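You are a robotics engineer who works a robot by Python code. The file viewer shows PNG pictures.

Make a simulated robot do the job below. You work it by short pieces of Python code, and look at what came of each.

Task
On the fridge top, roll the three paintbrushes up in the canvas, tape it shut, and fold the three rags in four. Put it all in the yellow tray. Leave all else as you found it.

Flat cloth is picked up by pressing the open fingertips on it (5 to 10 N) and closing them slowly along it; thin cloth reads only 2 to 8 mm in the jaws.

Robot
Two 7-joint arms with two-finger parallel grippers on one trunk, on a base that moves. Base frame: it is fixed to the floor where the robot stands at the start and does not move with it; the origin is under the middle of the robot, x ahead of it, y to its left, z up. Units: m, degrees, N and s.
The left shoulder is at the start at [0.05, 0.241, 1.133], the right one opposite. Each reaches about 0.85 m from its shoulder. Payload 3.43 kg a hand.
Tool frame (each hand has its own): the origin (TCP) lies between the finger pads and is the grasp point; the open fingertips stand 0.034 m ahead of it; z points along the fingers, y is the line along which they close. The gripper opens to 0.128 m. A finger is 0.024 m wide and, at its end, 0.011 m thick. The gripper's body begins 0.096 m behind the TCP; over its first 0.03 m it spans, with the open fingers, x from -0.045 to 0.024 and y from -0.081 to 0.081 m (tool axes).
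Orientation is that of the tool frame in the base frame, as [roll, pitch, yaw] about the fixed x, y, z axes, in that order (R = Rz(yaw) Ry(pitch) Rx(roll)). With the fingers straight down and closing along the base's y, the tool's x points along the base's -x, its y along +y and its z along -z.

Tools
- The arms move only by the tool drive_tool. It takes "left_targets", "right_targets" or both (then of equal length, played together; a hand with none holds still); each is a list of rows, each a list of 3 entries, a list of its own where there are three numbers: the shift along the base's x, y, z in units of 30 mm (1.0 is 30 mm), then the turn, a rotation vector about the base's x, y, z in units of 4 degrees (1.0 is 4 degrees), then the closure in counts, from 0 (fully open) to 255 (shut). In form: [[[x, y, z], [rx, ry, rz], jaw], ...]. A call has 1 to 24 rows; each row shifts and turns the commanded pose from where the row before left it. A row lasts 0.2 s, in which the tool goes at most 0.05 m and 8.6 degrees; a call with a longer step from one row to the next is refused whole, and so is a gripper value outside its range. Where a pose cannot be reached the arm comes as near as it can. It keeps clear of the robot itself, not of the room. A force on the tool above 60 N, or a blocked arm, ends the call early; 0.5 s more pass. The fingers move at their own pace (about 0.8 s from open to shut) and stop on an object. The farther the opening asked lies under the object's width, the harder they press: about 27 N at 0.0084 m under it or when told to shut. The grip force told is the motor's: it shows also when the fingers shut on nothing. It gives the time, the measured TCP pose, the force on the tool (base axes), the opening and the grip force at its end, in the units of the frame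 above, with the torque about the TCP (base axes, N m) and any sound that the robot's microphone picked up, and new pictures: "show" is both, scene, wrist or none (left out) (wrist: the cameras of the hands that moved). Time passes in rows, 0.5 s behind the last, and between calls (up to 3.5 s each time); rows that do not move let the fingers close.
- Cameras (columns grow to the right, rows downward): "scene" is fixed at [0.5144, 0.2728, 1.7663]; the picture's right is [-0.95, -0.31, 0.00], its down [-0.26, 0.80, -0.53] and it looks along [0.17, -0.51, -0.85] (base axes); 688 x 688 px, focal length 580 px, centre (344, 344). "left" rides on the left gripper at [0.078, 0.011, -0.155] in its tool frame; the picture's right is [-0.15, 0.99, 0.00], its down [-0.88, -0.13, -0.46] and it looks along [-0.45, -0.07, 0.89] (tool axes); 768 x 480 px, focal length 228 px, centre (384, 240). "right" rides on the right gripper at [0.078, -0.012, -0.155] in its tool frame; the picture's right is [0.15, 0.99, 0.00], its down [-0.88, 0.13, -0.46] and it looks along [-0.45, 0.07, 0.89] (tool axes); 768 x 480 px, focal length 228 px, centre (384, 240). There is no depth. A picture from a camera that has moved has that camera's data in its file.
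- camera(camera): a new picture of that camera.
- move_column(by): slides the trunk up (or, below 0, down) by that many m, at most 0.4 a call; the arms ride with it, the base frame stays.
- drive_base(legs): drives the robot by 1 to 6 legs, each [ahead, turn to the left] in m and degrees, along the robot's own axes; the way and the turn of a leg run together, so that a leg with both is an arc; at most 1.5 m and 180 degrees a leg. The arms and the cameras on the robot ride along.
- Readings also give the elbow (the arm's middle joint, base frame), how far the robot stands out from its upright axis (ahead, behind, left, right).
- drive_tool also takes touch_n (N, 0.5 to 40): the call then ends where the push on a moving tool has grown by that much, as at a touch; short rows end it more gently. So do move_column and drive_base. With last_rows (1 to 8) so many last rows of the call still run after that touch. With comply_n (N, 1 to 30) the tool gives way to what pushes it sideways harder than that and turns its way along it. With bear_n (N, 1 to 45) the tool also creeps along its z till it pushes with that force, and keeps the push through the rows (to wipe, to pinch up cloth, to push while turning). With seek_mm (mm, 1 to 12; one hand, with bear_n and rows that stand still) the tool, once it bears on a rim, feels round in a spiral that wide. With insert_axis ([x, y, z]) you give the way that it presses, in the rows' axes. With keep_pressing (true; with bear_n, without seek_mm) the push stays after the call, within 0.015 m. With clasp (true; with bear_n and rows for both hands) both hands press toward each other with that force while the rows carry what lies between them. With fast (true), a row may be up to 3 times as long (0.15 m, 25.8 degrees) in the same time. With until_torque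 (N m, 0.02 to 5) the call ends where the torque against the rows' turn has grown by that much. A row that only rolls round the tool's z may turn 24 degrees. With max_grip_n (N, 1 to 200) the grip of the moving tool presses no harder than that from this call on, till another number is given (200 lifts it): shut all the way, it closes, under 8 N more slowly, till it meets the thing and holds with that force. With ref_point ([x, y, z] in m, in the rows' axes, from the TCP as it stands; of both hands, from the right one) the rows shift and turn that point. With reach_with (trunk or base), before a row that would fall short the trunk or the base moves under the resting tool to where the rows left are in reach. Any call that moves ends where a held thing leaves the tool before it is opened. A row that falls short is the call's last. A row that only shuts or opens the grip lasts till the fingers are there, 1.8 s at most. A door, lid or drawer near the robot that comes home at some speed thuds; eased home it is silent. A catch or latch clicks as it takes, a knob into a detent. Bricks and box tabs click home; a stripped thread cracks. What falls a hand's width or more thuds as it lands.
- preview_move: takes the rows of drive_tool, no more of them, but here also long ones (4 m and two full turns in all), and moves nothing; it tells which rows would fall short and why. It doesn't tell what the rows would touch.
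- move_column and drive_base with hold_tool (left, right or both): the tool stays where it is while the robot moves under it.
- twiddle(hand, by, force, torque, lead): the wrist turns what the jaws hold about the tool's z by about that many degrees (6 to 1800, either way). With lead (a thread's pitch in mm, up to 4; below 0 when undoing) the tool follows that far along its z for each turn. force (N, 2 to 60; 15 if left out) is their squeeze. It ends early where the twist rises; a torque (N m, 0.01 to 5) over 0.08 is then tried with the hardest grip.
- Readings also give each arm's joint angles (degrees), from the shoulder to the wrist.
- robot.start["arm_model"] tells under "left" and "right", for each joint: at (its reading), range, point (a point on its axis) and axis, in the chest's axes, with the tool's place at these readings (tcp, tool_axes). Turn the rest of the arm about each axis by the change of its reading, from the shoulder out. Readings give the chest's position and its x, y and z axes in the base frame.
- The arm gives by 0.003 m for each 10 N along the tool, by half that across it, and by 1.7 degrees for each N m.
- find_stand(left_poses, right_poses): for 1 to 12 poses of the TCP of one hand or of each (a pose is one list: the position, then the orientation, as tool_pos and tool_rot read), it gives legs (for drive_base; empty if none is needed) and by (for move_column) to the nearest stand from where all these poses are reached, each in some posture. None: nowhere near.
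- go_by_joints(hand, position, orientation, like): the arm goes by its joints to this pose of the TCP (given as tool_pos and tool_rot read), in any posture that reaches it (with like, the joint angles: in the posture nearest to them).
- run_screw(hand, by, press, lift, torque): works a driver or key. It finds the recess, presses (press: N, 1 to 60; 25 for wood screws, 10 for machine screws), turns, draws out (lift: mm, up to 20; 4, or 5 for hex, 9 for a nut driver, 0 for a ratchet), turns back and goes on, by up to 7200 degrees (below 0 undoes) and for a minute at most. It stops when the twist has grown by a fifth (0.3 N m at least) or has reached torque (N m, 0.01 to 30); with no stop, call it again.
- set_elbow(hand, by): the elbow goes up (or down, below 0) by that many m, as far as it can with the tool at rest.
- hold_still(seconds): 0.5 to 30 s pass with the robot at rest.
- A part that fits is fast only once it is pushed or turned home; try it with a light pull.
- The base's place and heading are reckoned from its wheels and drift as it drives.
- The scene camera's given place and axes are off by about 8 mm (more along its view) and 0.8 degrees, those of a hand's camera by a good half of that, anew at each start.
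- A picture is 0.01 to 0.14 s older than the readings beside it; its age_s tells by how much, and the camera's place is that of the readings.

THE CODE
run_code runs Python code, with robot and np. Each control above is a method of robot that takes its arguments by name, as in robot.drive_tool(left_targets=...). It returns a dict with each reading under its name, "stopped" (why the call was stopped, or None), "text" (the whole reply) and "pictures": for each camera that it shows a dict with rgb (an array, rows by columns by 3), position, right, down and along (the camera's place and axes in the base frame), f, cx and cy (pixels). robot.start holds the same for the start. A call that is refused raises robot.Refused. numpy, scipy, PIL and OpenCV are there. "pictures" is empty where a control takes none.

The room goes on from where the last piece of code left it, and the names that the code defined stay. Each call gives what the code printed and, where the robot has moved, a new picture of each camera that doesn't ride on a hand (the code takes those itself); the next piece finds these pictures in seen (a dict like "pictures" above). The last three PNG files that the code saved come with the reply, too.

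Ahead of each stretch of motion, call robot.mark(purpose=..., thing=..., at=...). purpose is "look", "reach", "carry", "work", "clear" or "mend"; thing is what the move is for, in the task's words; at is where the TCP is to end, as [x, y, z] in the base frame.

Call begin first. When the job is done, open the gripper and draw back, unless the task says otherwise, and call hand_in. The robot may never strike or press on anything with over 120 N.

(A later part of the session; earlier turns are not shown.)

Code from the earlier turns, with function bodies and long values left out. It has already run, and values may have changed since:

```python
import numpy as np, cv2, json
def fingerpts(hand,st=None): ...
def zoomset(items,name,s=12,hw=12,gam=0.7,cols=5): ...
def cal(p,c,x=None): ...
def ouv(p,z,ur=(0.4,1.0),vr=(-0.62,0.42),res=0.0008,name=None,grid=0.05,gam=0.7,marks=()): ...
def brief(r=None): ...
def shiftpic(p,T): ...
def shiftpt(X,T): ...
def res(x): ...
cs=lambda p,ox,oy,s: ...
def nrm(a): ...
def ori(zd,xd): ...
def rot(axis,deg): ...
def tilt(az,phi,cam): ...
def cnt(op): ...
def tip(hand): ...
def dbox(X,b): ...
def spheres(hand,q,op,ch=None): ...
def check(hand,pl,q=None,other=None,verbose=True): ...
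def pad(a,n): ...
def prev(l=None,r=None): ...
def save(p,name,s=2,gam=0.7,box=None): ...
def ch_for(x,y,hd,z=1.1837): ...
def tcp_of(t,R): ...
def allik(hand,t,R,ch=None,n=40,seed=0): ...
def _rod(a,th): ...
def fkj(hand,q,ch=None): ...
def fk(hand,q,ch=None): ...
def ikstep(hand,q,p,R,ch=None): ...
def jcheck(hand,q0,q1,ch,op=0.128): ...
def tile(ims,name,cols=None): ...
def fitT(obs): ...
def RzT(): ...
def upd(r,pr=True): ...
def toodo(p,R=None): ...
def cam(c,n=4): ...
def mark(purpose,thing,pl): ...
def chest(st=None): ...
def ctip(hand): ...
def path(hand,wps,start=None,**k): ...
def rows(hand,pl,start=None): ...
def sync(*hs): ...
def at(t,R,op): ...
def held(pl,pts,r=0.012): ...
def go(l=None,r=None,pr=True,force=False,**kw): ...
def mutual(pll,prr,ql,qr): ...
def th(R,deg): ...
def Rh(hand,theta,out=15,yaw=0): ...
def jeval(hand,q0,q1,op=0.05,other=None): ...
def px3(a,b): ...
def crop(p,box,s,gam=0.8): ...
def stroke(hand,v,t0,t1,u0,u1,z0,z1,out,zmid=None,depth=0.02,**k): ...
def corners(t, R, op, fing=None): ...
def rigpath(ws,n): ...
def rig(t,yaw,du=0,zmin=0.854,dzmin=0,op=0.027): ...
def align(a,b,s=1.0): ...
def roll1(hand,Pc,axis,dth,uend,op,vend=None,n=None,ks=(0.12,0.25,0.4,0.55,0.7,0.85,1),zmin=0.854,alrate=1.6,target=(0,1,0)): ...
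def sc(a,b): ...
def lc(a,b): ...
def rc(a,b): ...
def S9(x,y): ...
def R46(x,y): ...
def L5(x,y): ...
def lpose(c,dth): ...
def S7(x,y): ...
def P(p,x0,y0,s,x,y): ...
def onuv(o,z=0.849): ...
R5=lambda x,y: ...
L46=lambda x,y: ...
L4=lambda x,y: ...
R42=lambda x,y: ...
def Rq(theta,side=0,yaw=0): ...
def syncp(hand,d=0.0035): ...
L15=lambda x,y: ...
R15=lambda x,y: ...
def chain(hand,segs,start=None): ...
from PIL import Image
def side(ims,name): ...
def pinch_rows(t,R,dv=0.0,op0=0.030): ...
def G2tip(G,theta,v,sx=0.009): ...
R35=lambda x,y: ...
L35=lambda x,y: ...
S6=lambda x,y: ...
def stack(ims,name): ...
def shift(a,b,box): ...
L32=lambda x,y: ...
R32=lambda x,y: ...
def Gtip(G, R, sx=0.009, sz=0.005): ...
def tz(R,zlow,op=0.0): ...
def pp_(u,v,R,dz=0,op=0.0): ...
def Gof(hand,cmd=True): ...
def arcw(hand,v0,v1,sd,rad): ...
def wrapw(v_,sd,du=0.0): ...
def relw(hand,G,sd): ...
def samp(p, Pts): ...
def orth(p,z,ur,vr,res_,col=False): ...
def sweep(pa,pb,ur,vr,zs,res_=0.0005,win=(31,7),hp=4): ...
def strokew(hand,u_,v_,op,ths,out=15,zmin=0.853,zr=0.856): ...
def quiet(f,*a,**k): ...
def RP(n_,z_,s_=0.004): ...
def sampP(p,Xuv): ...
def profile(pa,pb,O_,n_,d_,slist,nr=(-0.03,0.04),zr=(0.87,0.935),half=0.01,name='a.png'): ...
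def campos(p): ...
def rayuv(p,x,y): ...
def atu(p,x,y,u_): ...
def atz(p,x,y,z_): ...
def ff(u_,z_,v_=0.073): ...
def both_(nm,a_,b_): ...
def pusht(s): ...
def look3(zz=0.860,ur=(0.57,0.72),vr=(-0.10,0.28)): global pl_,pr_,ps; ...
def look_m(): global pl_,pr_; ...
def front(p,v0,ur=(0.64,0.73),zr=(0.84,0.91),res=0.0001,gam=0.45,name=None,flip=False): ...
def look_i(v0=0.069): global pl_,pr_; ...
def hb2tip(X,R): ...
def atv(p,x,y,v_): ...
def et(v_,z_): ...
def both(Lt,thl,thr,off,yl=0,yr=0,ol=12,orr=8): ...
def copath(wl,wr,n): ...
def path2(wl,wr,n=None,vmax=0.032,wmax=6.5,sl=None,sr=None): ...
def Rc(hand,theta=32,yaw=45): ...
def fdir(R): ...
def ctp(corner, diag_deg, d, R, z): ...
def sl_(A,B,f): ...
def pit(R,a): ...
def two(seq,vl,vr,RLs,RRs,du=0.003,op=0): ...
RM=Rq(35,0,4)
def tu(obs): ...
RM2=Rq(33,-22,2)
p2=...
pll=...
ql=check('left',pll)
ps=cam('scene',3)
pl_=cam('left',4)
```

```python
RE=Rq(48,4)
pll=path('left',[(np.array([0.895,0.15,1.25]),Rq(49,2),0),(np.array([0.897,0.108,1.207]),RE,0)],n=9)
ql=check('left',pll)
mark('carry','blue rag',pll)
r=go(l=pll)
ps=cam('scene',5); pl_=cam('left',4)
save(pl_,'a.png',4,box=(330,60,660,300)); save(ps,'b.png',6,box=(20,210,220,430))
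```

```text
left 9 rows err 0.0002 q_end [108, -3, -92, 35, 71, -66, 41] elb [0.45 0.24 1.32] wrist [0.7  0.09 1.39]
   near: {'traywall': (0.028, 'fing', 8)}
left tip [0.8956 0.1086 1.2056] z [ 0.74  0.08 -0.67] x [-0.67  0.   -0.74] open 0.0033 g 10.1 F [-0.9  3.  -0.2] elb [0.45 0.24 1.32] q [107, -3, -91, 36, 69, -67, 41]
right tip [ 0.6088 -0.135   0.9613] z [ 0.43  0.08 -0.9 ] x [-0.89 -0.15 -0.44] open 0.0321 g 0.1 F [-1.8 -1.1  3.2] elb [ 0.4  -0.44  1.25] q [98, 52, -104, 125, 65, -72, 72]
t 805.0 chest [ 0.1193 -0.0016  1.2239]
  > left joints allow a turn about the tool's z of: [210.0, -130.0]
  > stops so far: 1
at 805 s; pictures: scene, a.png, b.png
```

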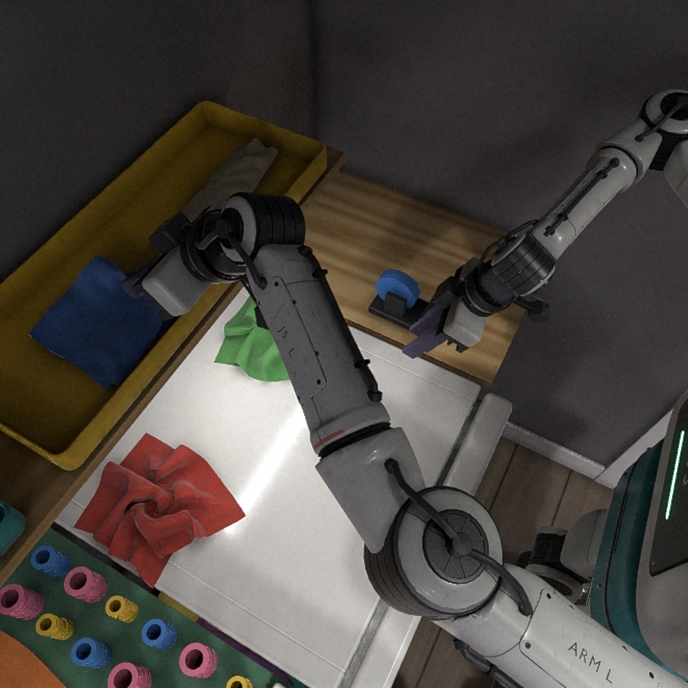

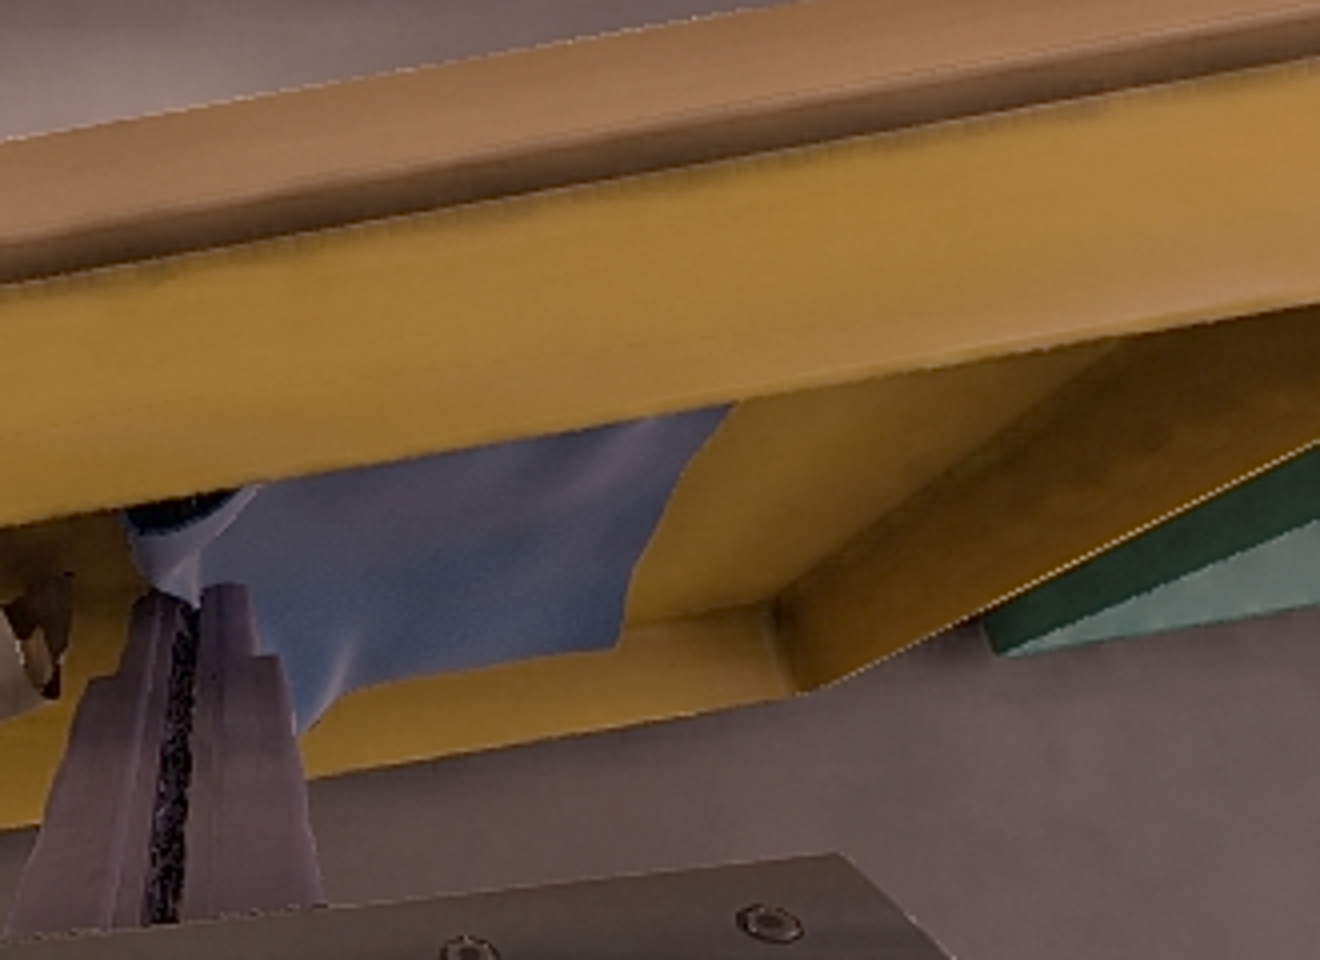

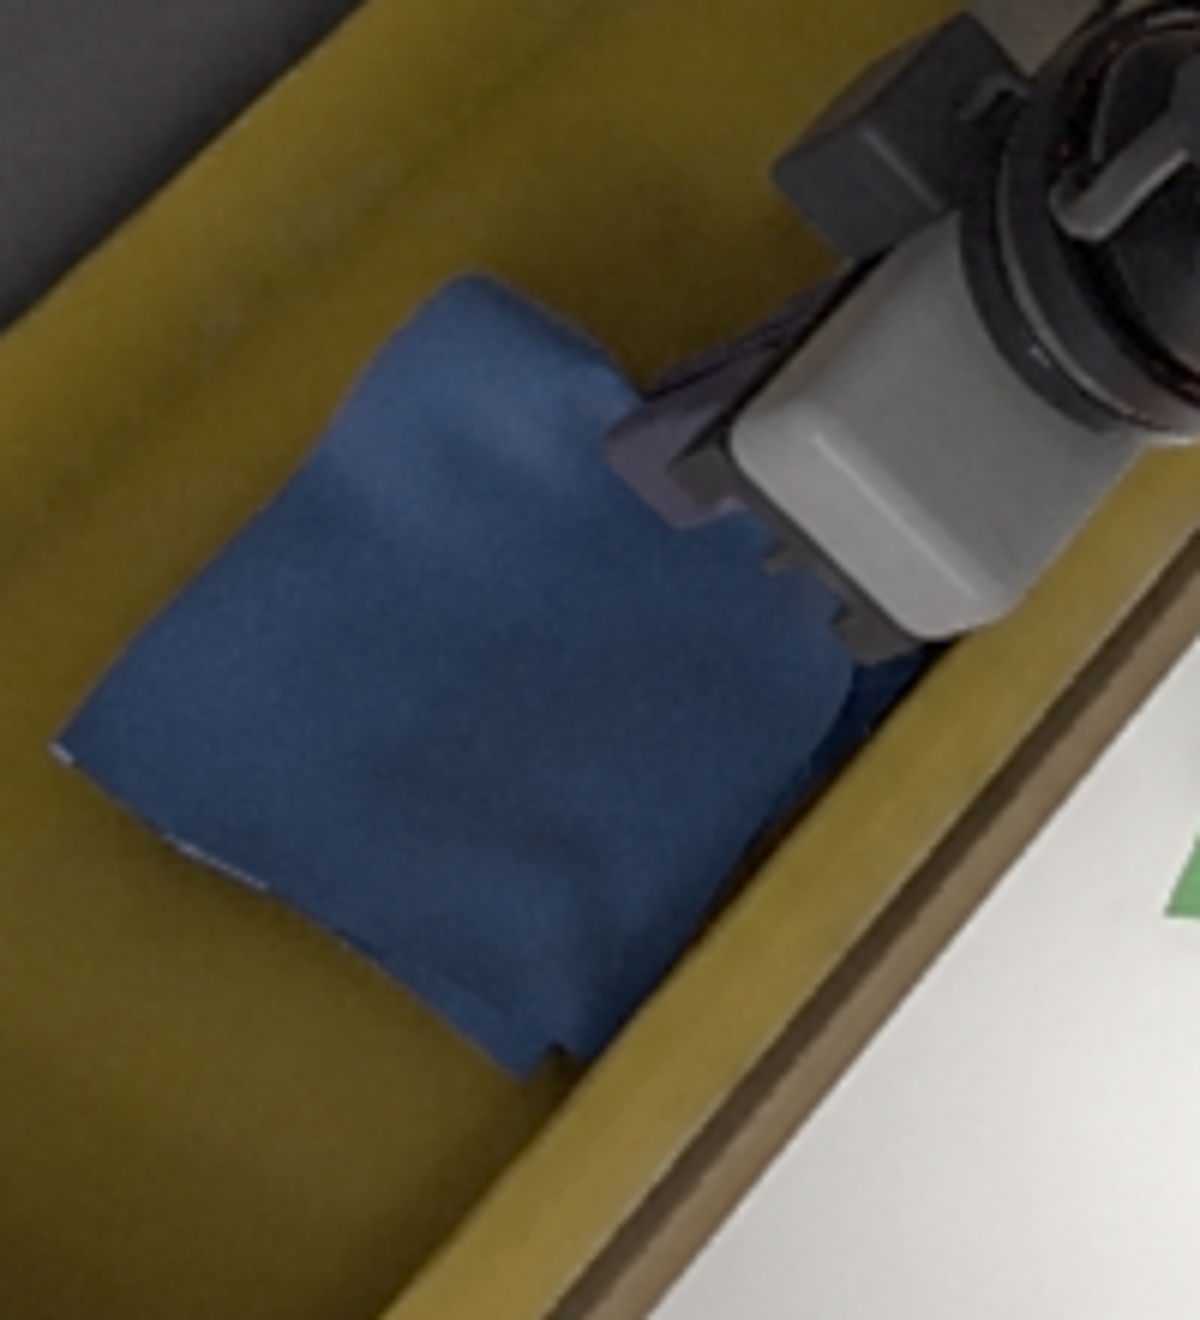

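```python
a=np.array([0.897,0.108,1.207])
pll=[at(a+[0.001,-0.001,0],RE,0.012),at(a+[0.002,-0.003,0.001],RE,0.022),at(a+[0.002,-0.004,0.002],RE,0.022),at(a+[0.001,-0.006,0.005],RE,0.022)]
pll+=path('left',[(a+[-0.008,-0.012,0.025],RE,0.022),(np.array([0.84,0.12,1.29]),Rq(46,0),0.028),(np.array([0.775,0.15,1.30]),Rq(42,0),0.03)],start=(a+[0.001,-0.006,0.005],RE,0.022),vmax=0.03)
ql=check('left',pll)
mark('clear','blue rag',pll)
r=go(l=pll)
ps=cam('scene',5); pl_=cam('left',5)
save(pl_,'a.png',5,box=(280,130,540,330)); save(ps,'b.png',6,box=(20,210,220,430))
```

```text
left 12 rows err 0.0001 q_end [119, 17, -84, 66, 80, -85, 46] elb [0.41 0.35 1.37] wrist [0.59 0.15 1.5 ]
   near: {'traywall': (0.028, 'fing', 0)}
left tip [0.7729 0.1514 1.2983] z [ 0.67  0.   -0.75] x [-0.75  0.01 -0.67] open 0.0283 g 0.0 F [0.1 0.9 1.7] elb [0.41 0.35 1.38] q [120, 18, -86, 67, 81, -85, 46]
right tip [ 0.6087 -0.1351  0.9613] z [ 0.43  0.08 -0.9 ] x [-0.89 -0.15 -0.44] open 0.0321 g 0.0 F [-2.4 -1.8  1.6] elb [ 0.4  -0.44  1.25] q [98, 52, -104, 125, 66, -72, 72]
t 807.8 chest [ 0.1192 -0.0014  1.2231]
  > left joints allow a turn about the tool's z of: [210.0, -130.0]
  > stops so far: 1
at 808 s; pictures: scene, a.png, b.png
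```

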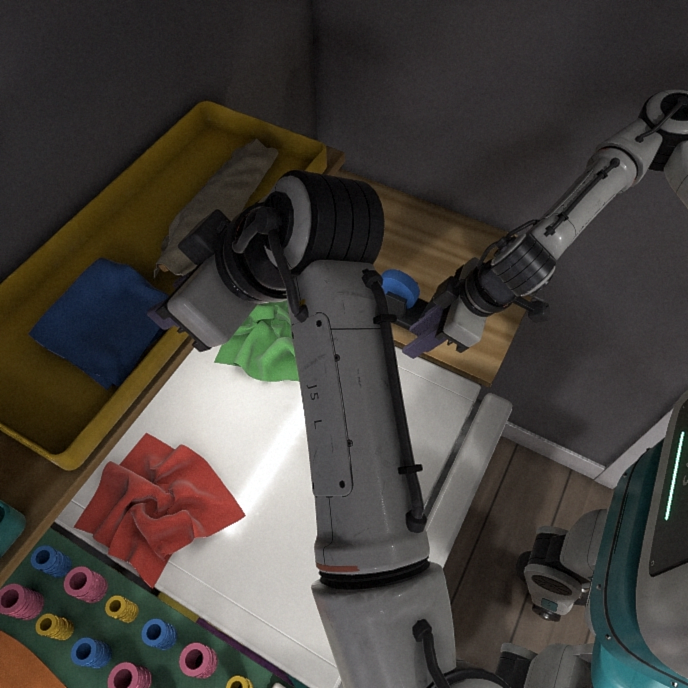

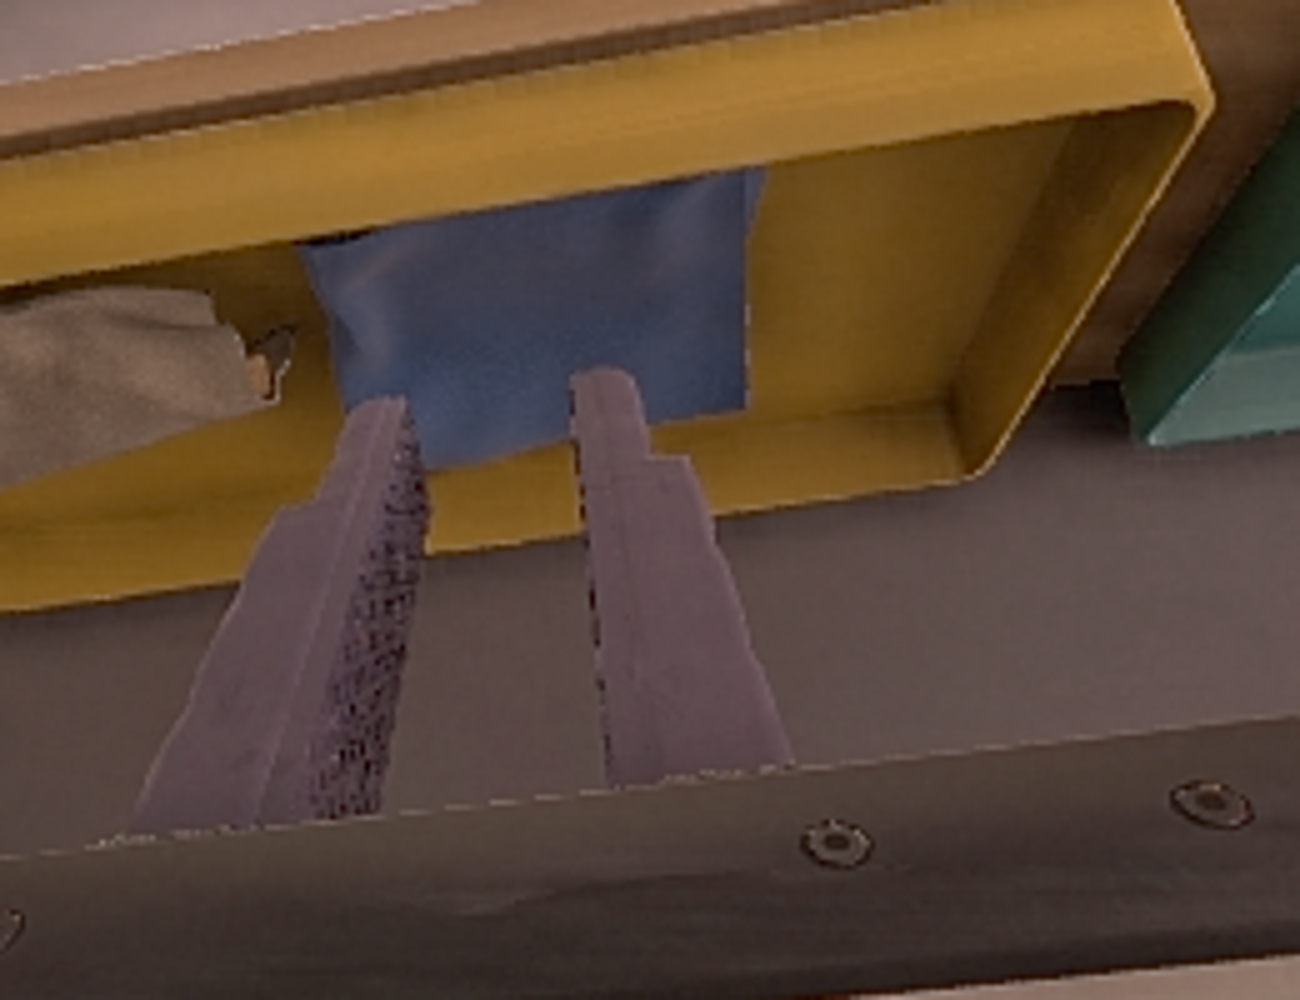

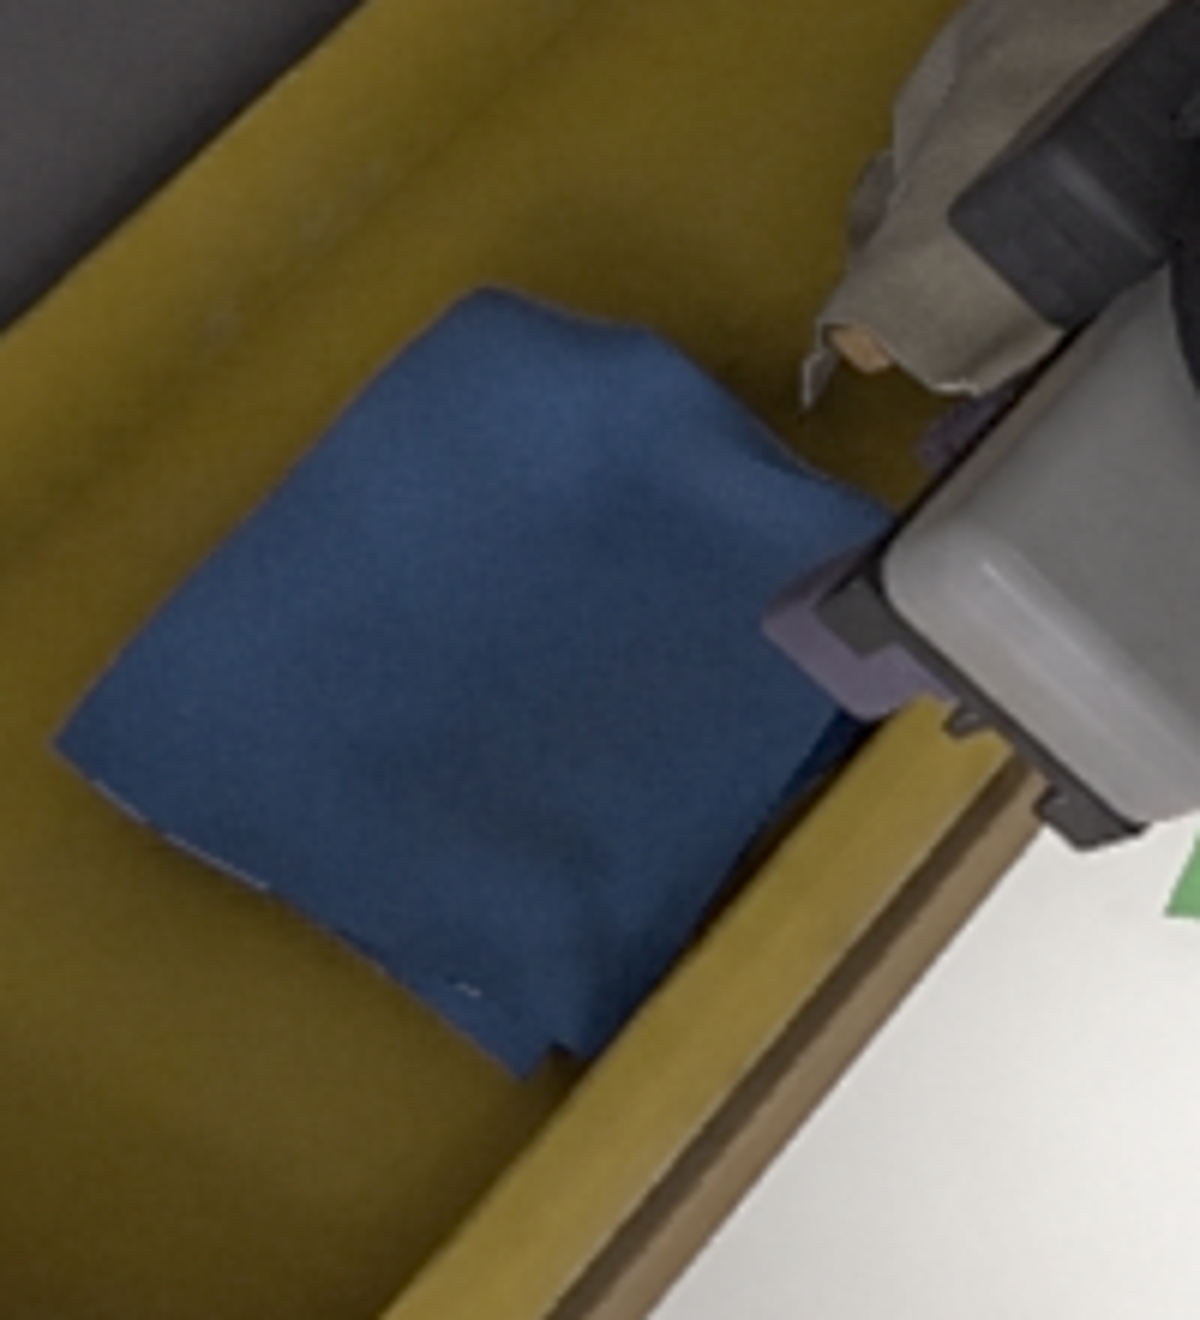

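```python
ps=cam('scene',12)
im=ouv(ps,1.188,ur=(0.80,1.00),vr=(0.04,0.33),res=0.00025,grid=0.02,gam=0.5)
a_=np.array(im).astype(float); a_=np.clip((a_-40)*2.0,0,255).astype(np.uint8); Image.fromarray(a_).save('a.png')
ouv(ps,0.852,ur=(0.68,1.0),vr=(-0.20,0.40),res=0.0004,name='b.png',grid=0.02)
pr_=cam('right',5); ouv(pr_,0.852,ur=(0.72,0.88),vr=(-0.20,0.04),res=0.0003,name='c.png',grid=0.02)
```

```text
at 808 s; pictures: a.png, b.png, c.png
```

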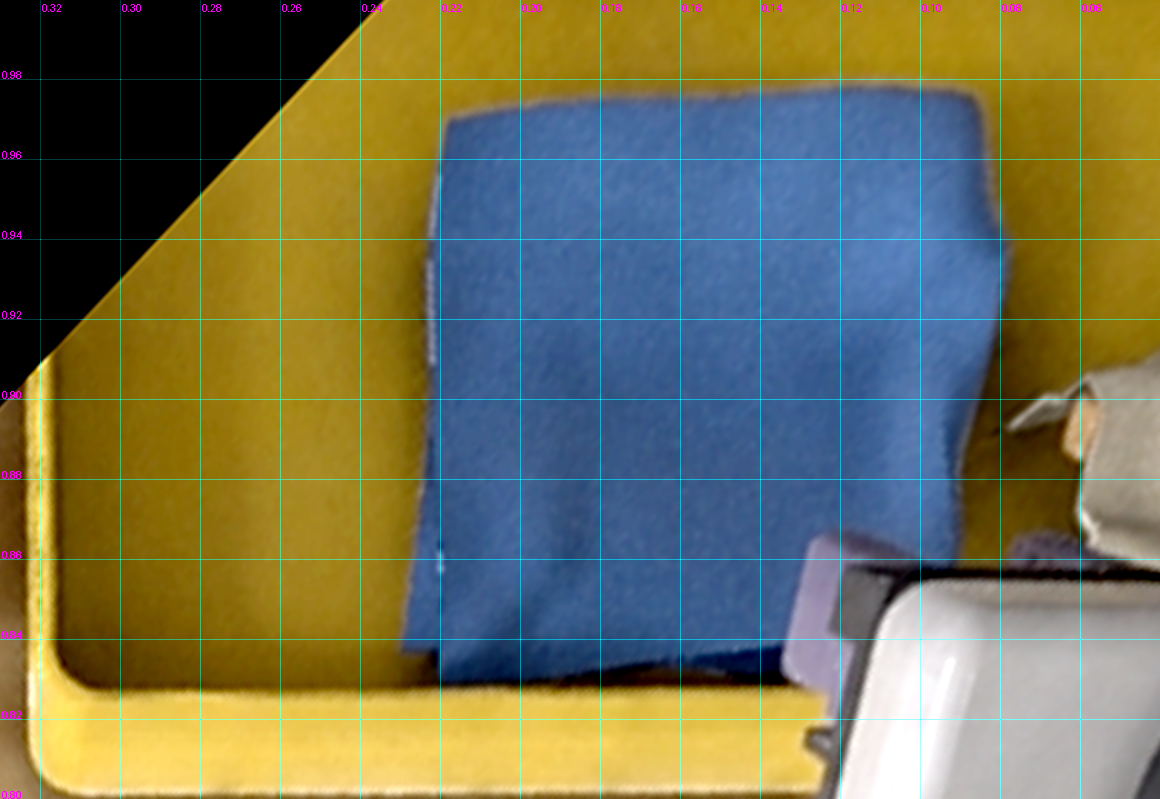

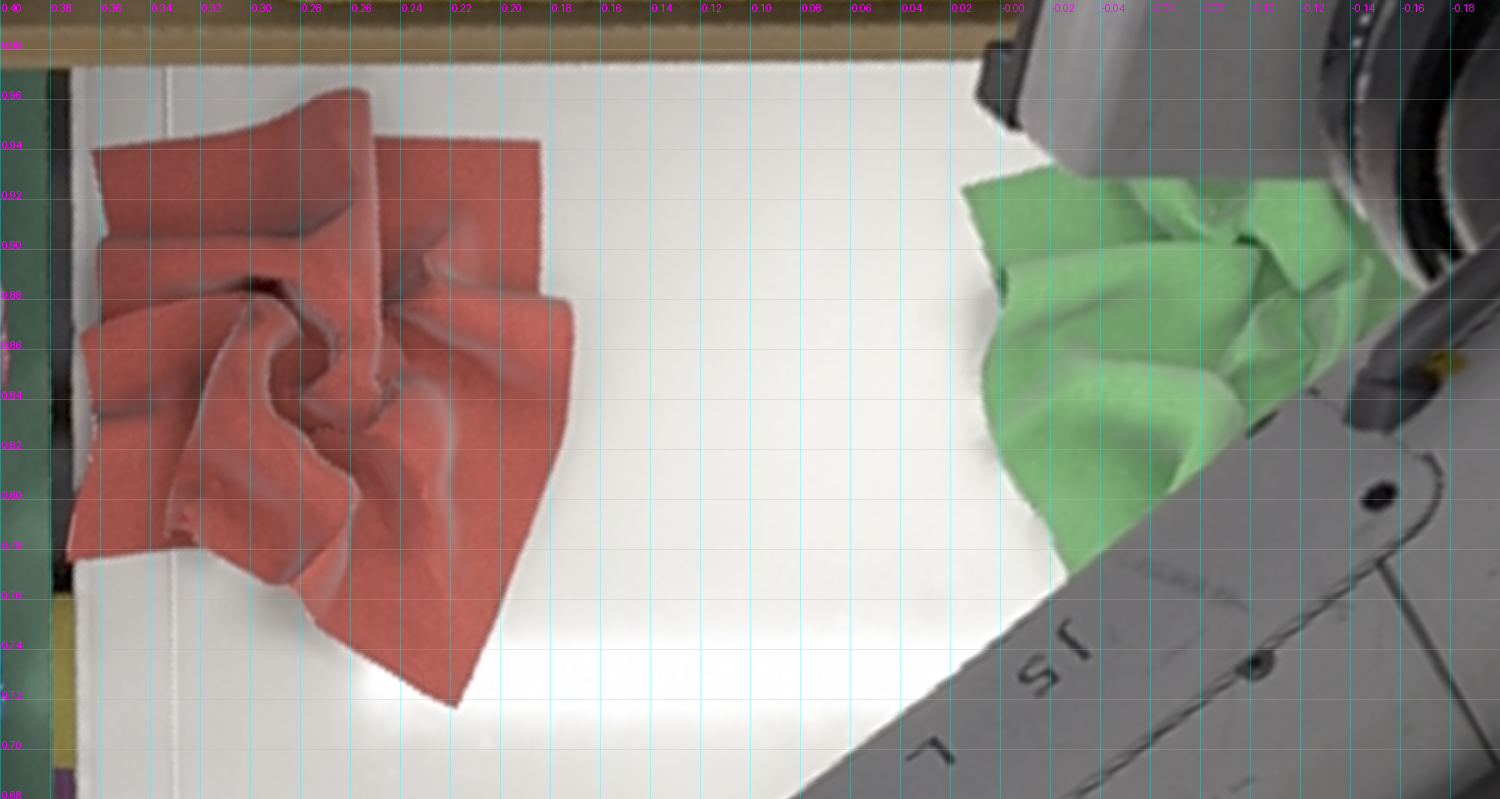

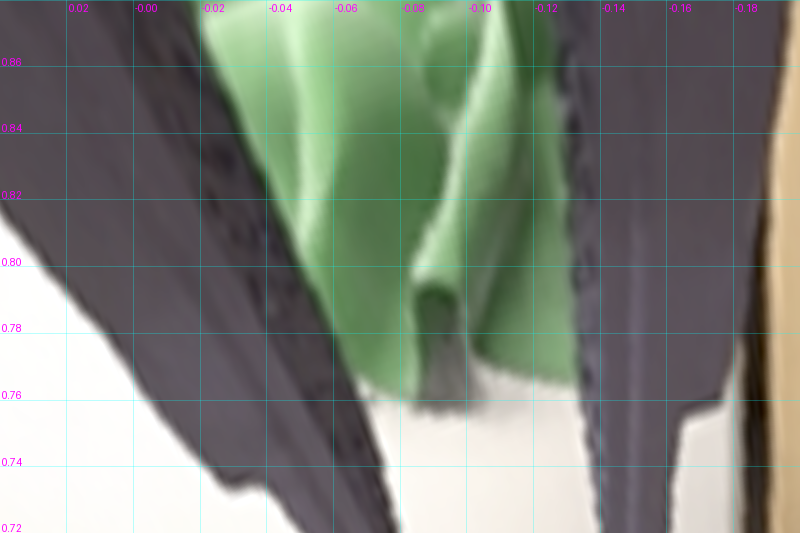

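```python
RL=Rc('left',30,30); RR=Rc('right',32,45)
tl=ctp((0.776,0.372),-56,0.022,RL,0.875); tr=ctp((0.717,0.217),19,0.020,RR,0.875); print(tl,tr)
L0=ctip('left')[1]; R0=ctip('right')[1]
wl=[(np.array([0.725,0.215,1.22]),sl_(L0,RL,0.3),0.02),(np.array([0.725,0.31,1.02]),sl_(L0,RL,0.8),0.005),(tl+[-0.015,0,0.035],RL,0.0),(tl,RL,0.0)]
wr=[(np.array([0.62,-0.06,0.965]),sl_(R0,RR,0.25),0.02),(np.array([0.665,0.11,0.95]),sl_(R0,RR,0.75),0.005),(tr+[-0.015,-0.02,0.025],RR,0.0),(tr,RR,0.0)]
pll,prr=path2(wl,wr,vmax=0.036)
ql=check('left',pll); qr=check('right',prr); mutual(pll,prr,ql,qr)
print(robot.preview_move(left_targets=rows('left',pll),right_targets=rows('right',prr))['text'])
```

```text
[0.79730224 0.34856502 0.875     ] [0.7431063  0.23070729 0.875     ]
left 16 rows err 0.0001 q_end [77, 39, -89, 55, 97, -51, -23] elb [0.39 0.46 1.17] wrist [0.68 0.42 1.11]
   near: {'pegs': (0.007, 'fing', 15), 'rags': (0.024, 'fing', 15)}
right 16 rows err 0.0002 q_end [79, -14, -98, 39, 79, -47, 16] elb [ 0.47 -0.11  1.16] wrist [0.64 0.13 1.1 ]
   near: {'rags': (0.034, 'fing', 15)}
   mutual (0.087, 'body', 'body', 15)
every row is in reach
at 808 s; pictures: scene
```

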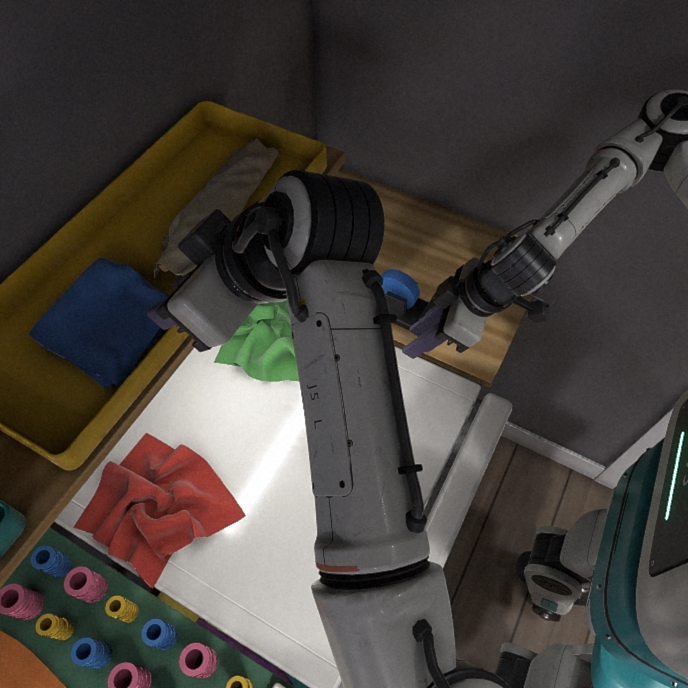

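```python
RL=Rc('left',30,12)
tl=ctp((0.776,0.372),-58,0.023,RL,0.875); print(tl)
wl=[(np.array([0.725,0.215,1.22]),sl_(L0,RL,0.3),0.02),(np.array([0.725,0.31,1.02]),sl_(L0,RL,0.8),0.005),(tl+[-0.015,-0.004,0.035],RL,0.0),(tl,RL,0.0)]
pll,prr=path2(wl,wr,vmax=0.036)
ql=check('left',pll); qr=check('right',prr); mutual(pll,prr,ql,qr)
mark('reach','red rag',pll)
r=go(l=pll,r=prr)
look3(0.852,ur=(0.69,0.83),vr=(0.16,0.44))
save(ps,'b.png',6,box=(20,210,220,430))
```

```text
[0.79835335 0.35033421 0.875     ]
left 16 rows err 0.0 q_end [80, 40, -95, 64, 82, -47, 12] elb [0.39 0.46 1.18] wrist [0.67 0.38 1.11]
   near: {'pegs': (0.011, 'fing', 15), 'rags': (0.024, 'fing', 15)}
right 16 rows err 0.0002 q_end [79, -14, -98, 39, 79, -47, 16] elb [ 0.47 -0.11  1.16] wrist [0.64 0.13 1.1 ]
   near: {'rags': (0.034, 'fing', 15)}
   mutual (0.062, 'body', 'body', 15)
left tip [0.797  0.3512 0.8736] z [ 0.48 -0.1  -0.87] x [-0.85  0.18 -0.49] open 0.0 g 21.3 F [-1.8  1.   1.8] elb [0.39 0.46 1.18] q [80, 40, -95, 64, 82, -47, 12]
right tip [0.7421 0.2312 0.8766] z [ 0.37  0.37 -0.85] x [-0.6  -0.6  -0.53] open 0.0 g 19.7 F [-0.5 -3.   3.2] elb [ 0.47 -0.11  1.16] q [79, -14, -97, 39, 78, -48, 17]
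t 811.4 chest [ 0.1192 -0.0015  1.2228]
  > left joints allow a turn about the tool's z of: [180.0, -160.0]
  > right joints allow a turn about the tool's z of: [160.0, -190.0]
  > stops so far: 1
at 811 s; pictures: scene, a.png, b.png
```

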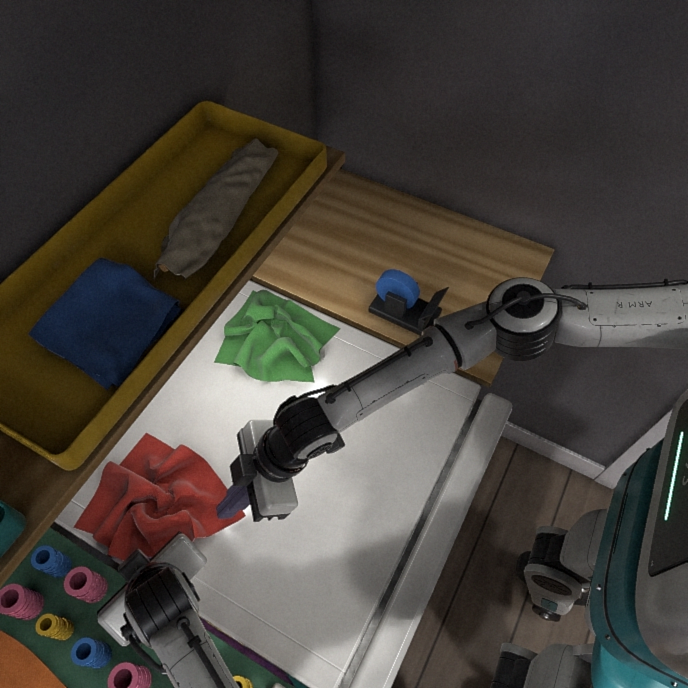

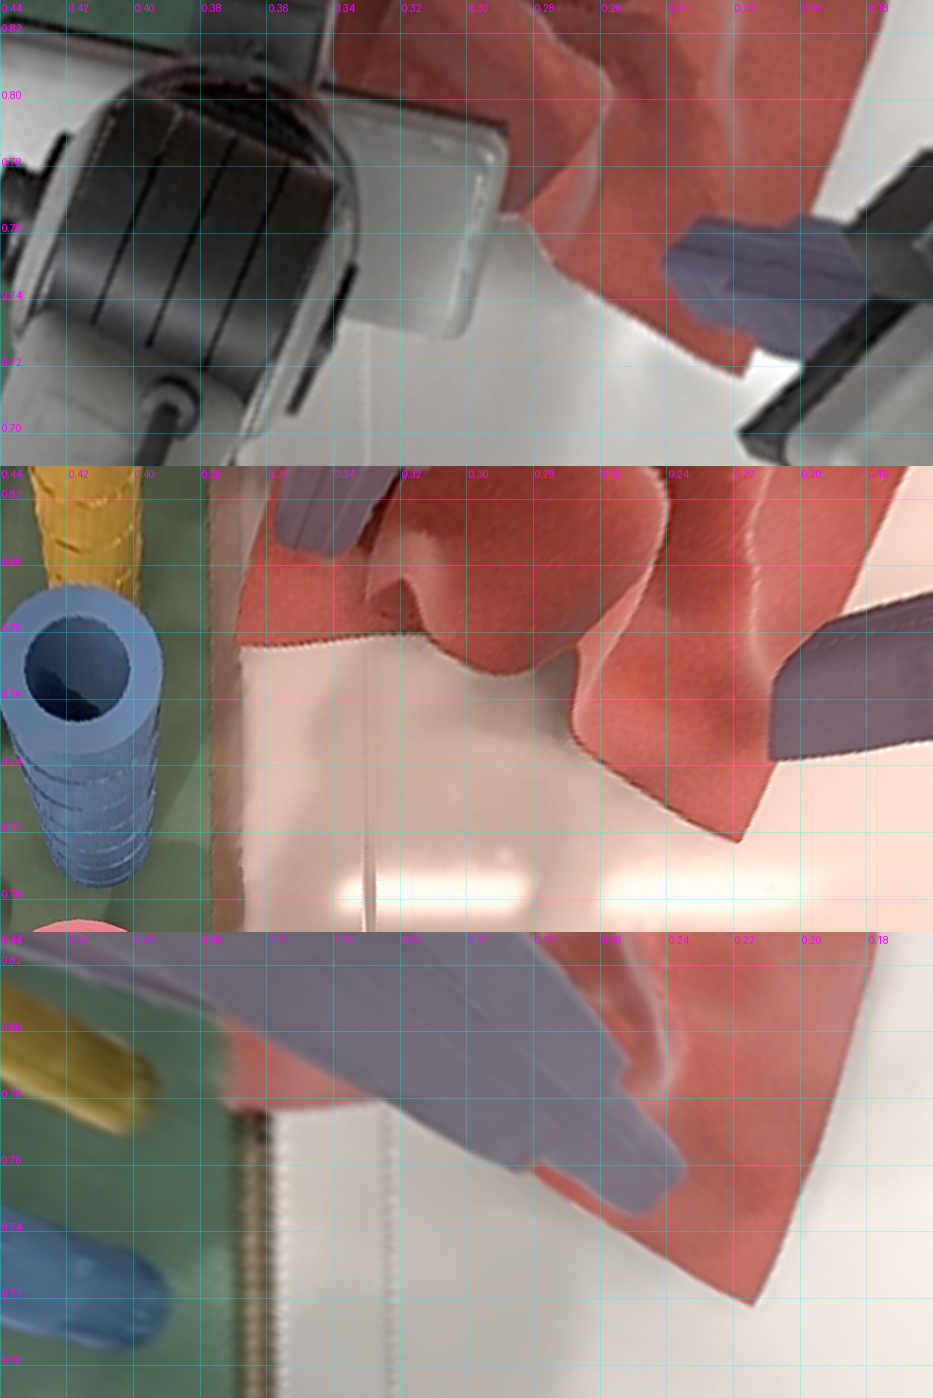

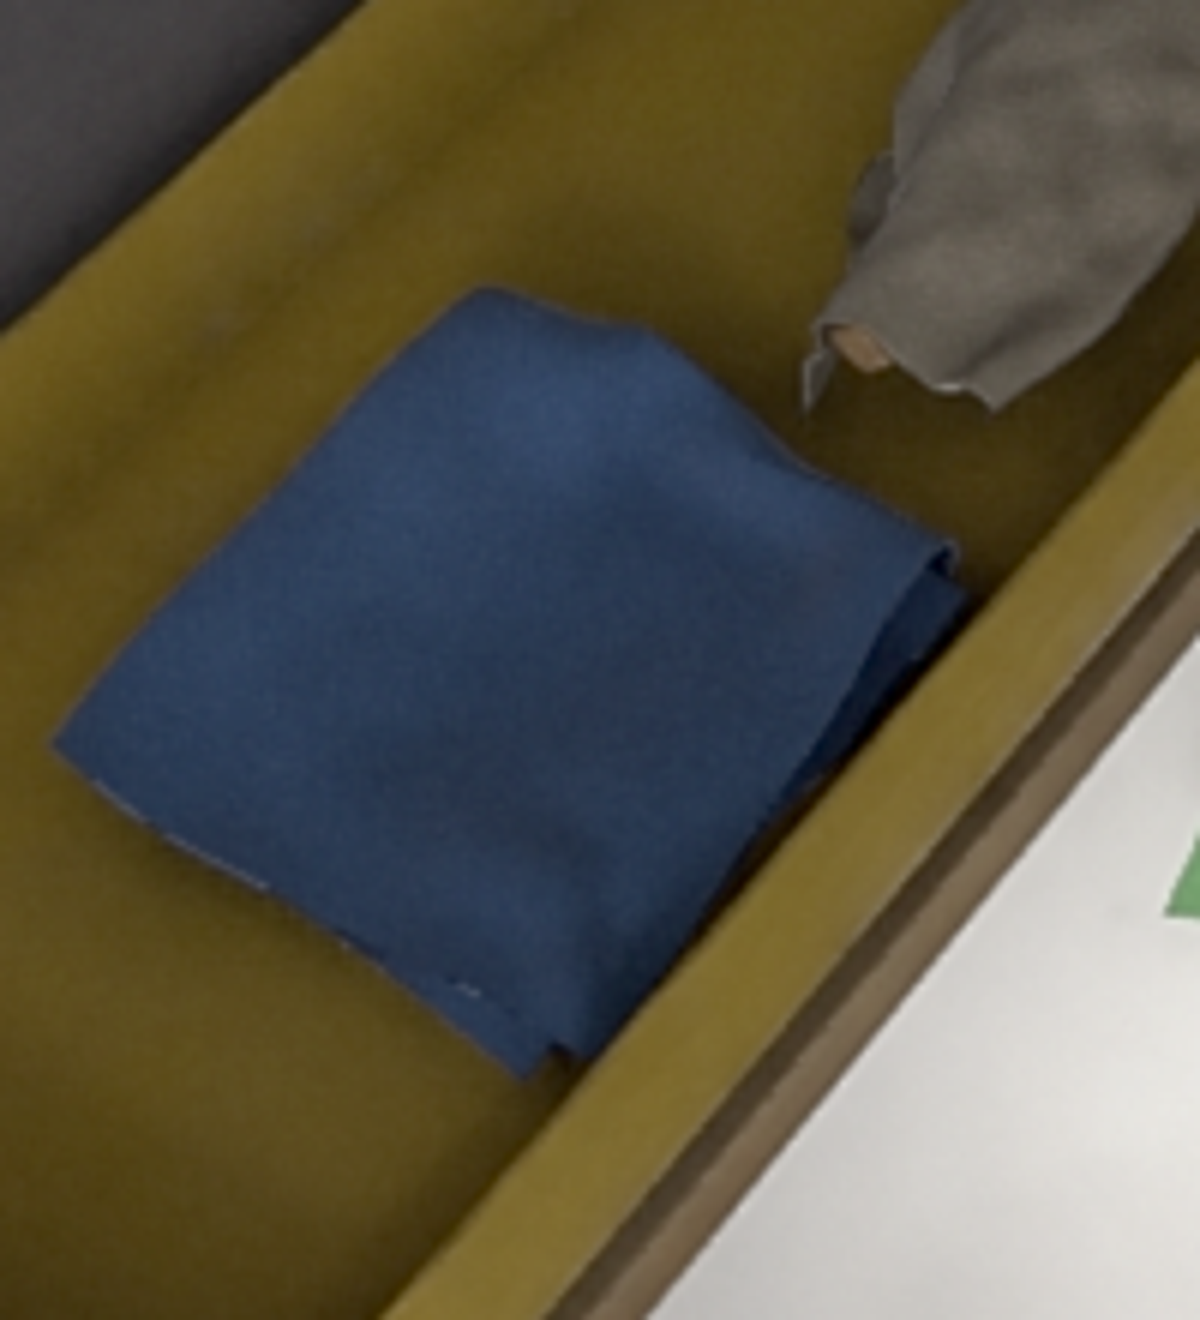

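```python
zl=tz(RL,0.8488); zr=tz(RR,0.8488); print(zl,zr)
a=tl.copy(); a[2]=zl; b=tr.copy(); b[2]=zr
pll,prr=path2([(a,RL,0)],[(b,RR,0)],n=4)
l2,r2=path2([(np.array([0.745,0.325,zl]),RL,0),(np.array([0.68,0.296,zl]),RL,0)],[(np.array([0.715,0.16,zr]),RR,0),(np.array([0.677,0.093,zr]),RR,0)],sl=(a,RL,0),sr=(b,RR,0),n=11)
pll+=l2; prr+=r2
ql=check('left',pll); qr=check('right',prr); mutual(pll,prr,ql,qr)
mark('work','red rag',pll)
r=go(l=pll,r=prr)
look3(0.852,ur=(0.63,0.76),vr=(0.04,0.36))
```

```text
0.8548 0.8551590311707985
left 15 rows err 0.0001 q_end [79, 54, -100, 100, 58, -49, 44] elb [0.33 0.51 1.18] wrist [0.55 0.32 1.09]
   near: {'pegs': (0.006, 'fing', 2), 'rags': (0.004, 'fing', 3)}
right 15 rows err 0.0001 q_end [82, 18, -104, 88, 61, -47, 41] elb [ 0.48 -0.28  1.17] wrist [ 0.58 -0.01  1.08]
   near: {'fridge': (0.049, 'fing', 3), 'rags': (0.021, 'fing', 3)}
   mutual (0.062, 'body', 'body', 0)
left tip [0.6807 0.2965 0.8564] z [ 0.49 -0.1  -0.87] x [-0.85  0.18 -0.5 ] open 0.0 g 21.2 F [1.4 2.1 3.5] elb [0.33 0.51 1.18] q [80, 54, -101, 100, 58, -49, 44]
right tip [0.6758 0.0934 0.8578] z [ 0.38  0.38 -0.85] x [-0.6  -0.6  -0.53] open 0.0 g 19.4 F [-1.  -1.2  5.3] elb [ 0.48 -0.28  1.18] q [82, 18, -105, 88, 61, -46, 42]
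t 814.8 chest [ 0.1188 -0.0015  1.2233]
  > left joints allow a turn about the tool's z of: [240.0, -140.0]
  > right joints allow a turn about the tool's z of: [190.0, -240.0]
  > stops so far: 1
at 815 s; pictures: scene, a.png
```

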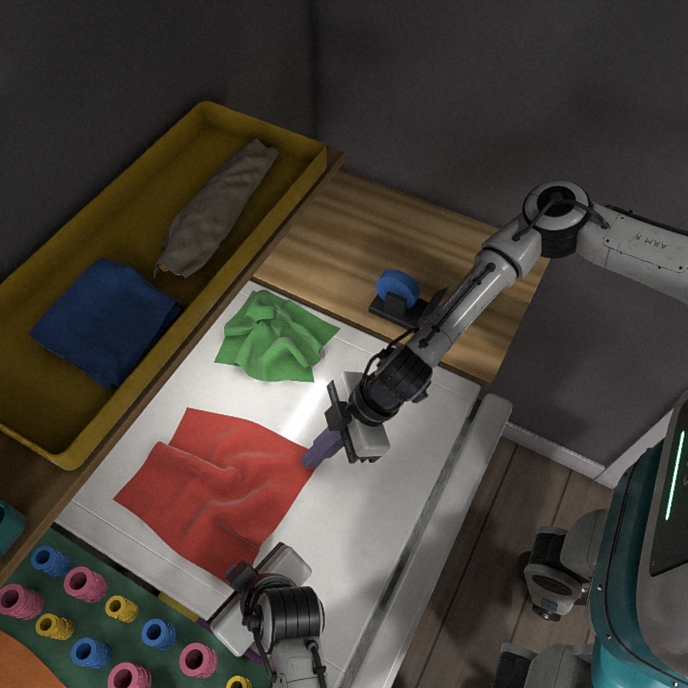

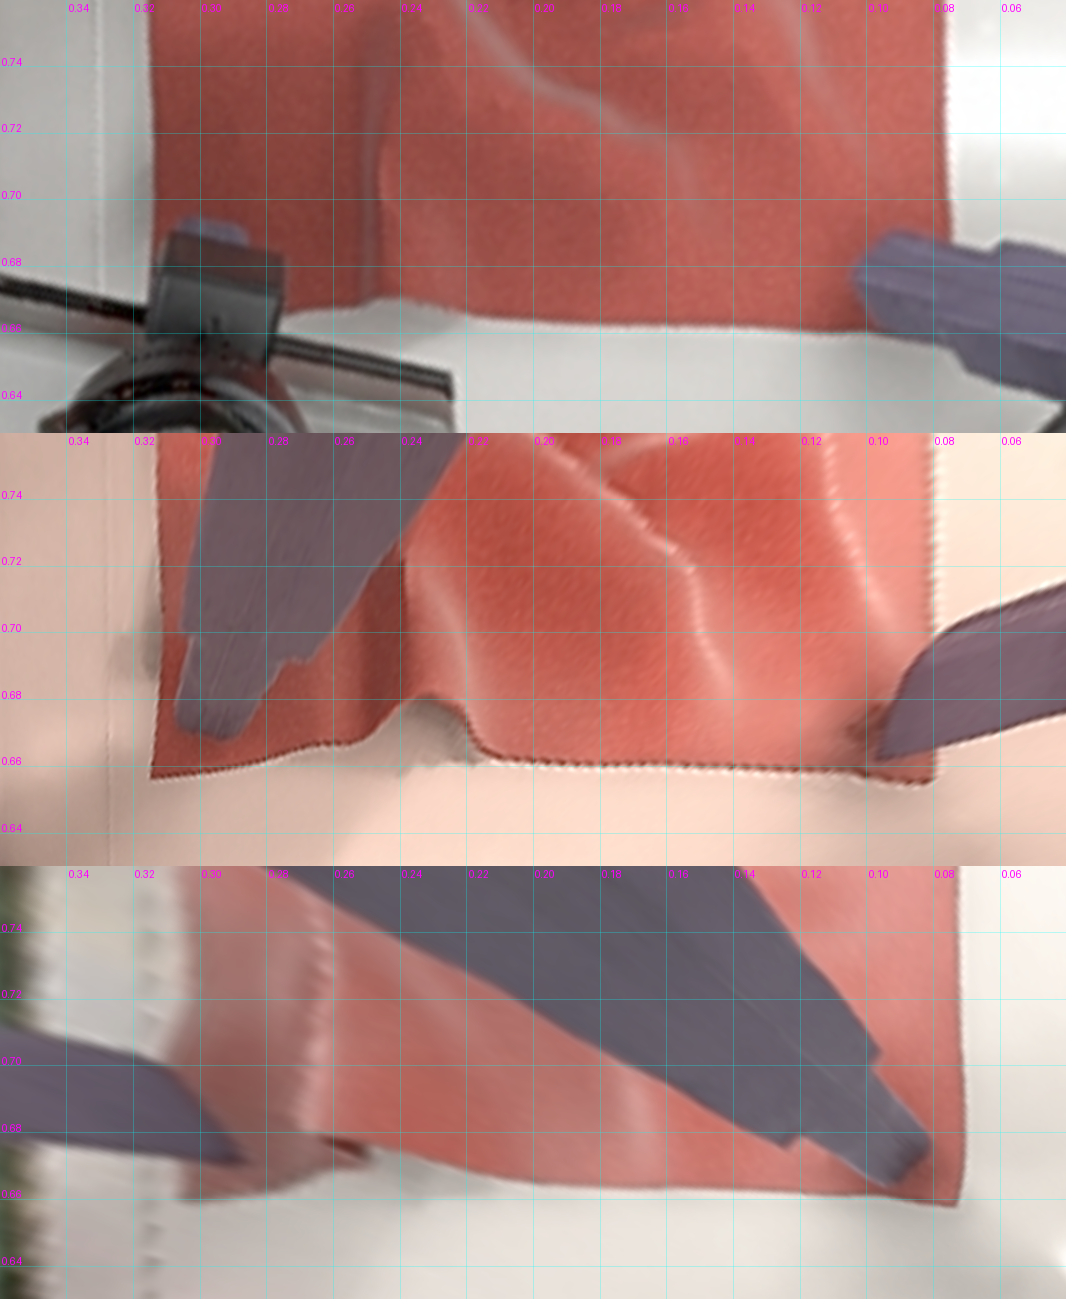

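```python
sync(); a0,RLa=ctip('left'); b0,RRa=ctip('right')
RL0=Rq(26,0,-3); RR0=Rq(26,0,3)
z0=tz(RL0,0.854,0.026)
tl=np.array([0.6765,0.293,z0]); tr=np.array([0.6765,0.0945,z0])
pll,prr=path2([(a0+[0,0,0.008],RLa,0.006),(tl+[0,0,0.007],RL0,0.026),(tl,RL0,0.026)],[(b0+[0,0,0.008],RRa,0.006),(tr+[0,0,0.007],RR0,0.026),(tr,RR0,0.026)],n=9)
ql=check('left',pll); qr=check('right',prr); mutual(pll,prr,ql,qr)
mark('reach','red rag',pll)
r=go(l=pll,r=prr,pr=False)
look3(0.852,ur=(0.63,0.72),vr=(0.04,0.36))
```

```text
left 9 rows err 0.0001 q_end [81, 50, -100, 100, 59, -57, 54] elb [0.35 0.5  1.19] wrist [0.56 0.3  1.1 ]
   near: {}
right 9 rows err 0.0001 q_end [81, 3, -101, 78, 57, -72, 84] elb [ 0.49 -0.19  1.17] wrist [0.56 0.09 1.1 ]
   near: {}
   mutual (0.057, 'body', 'body', 8)
at 817 s; pictures: scene, a.png
```

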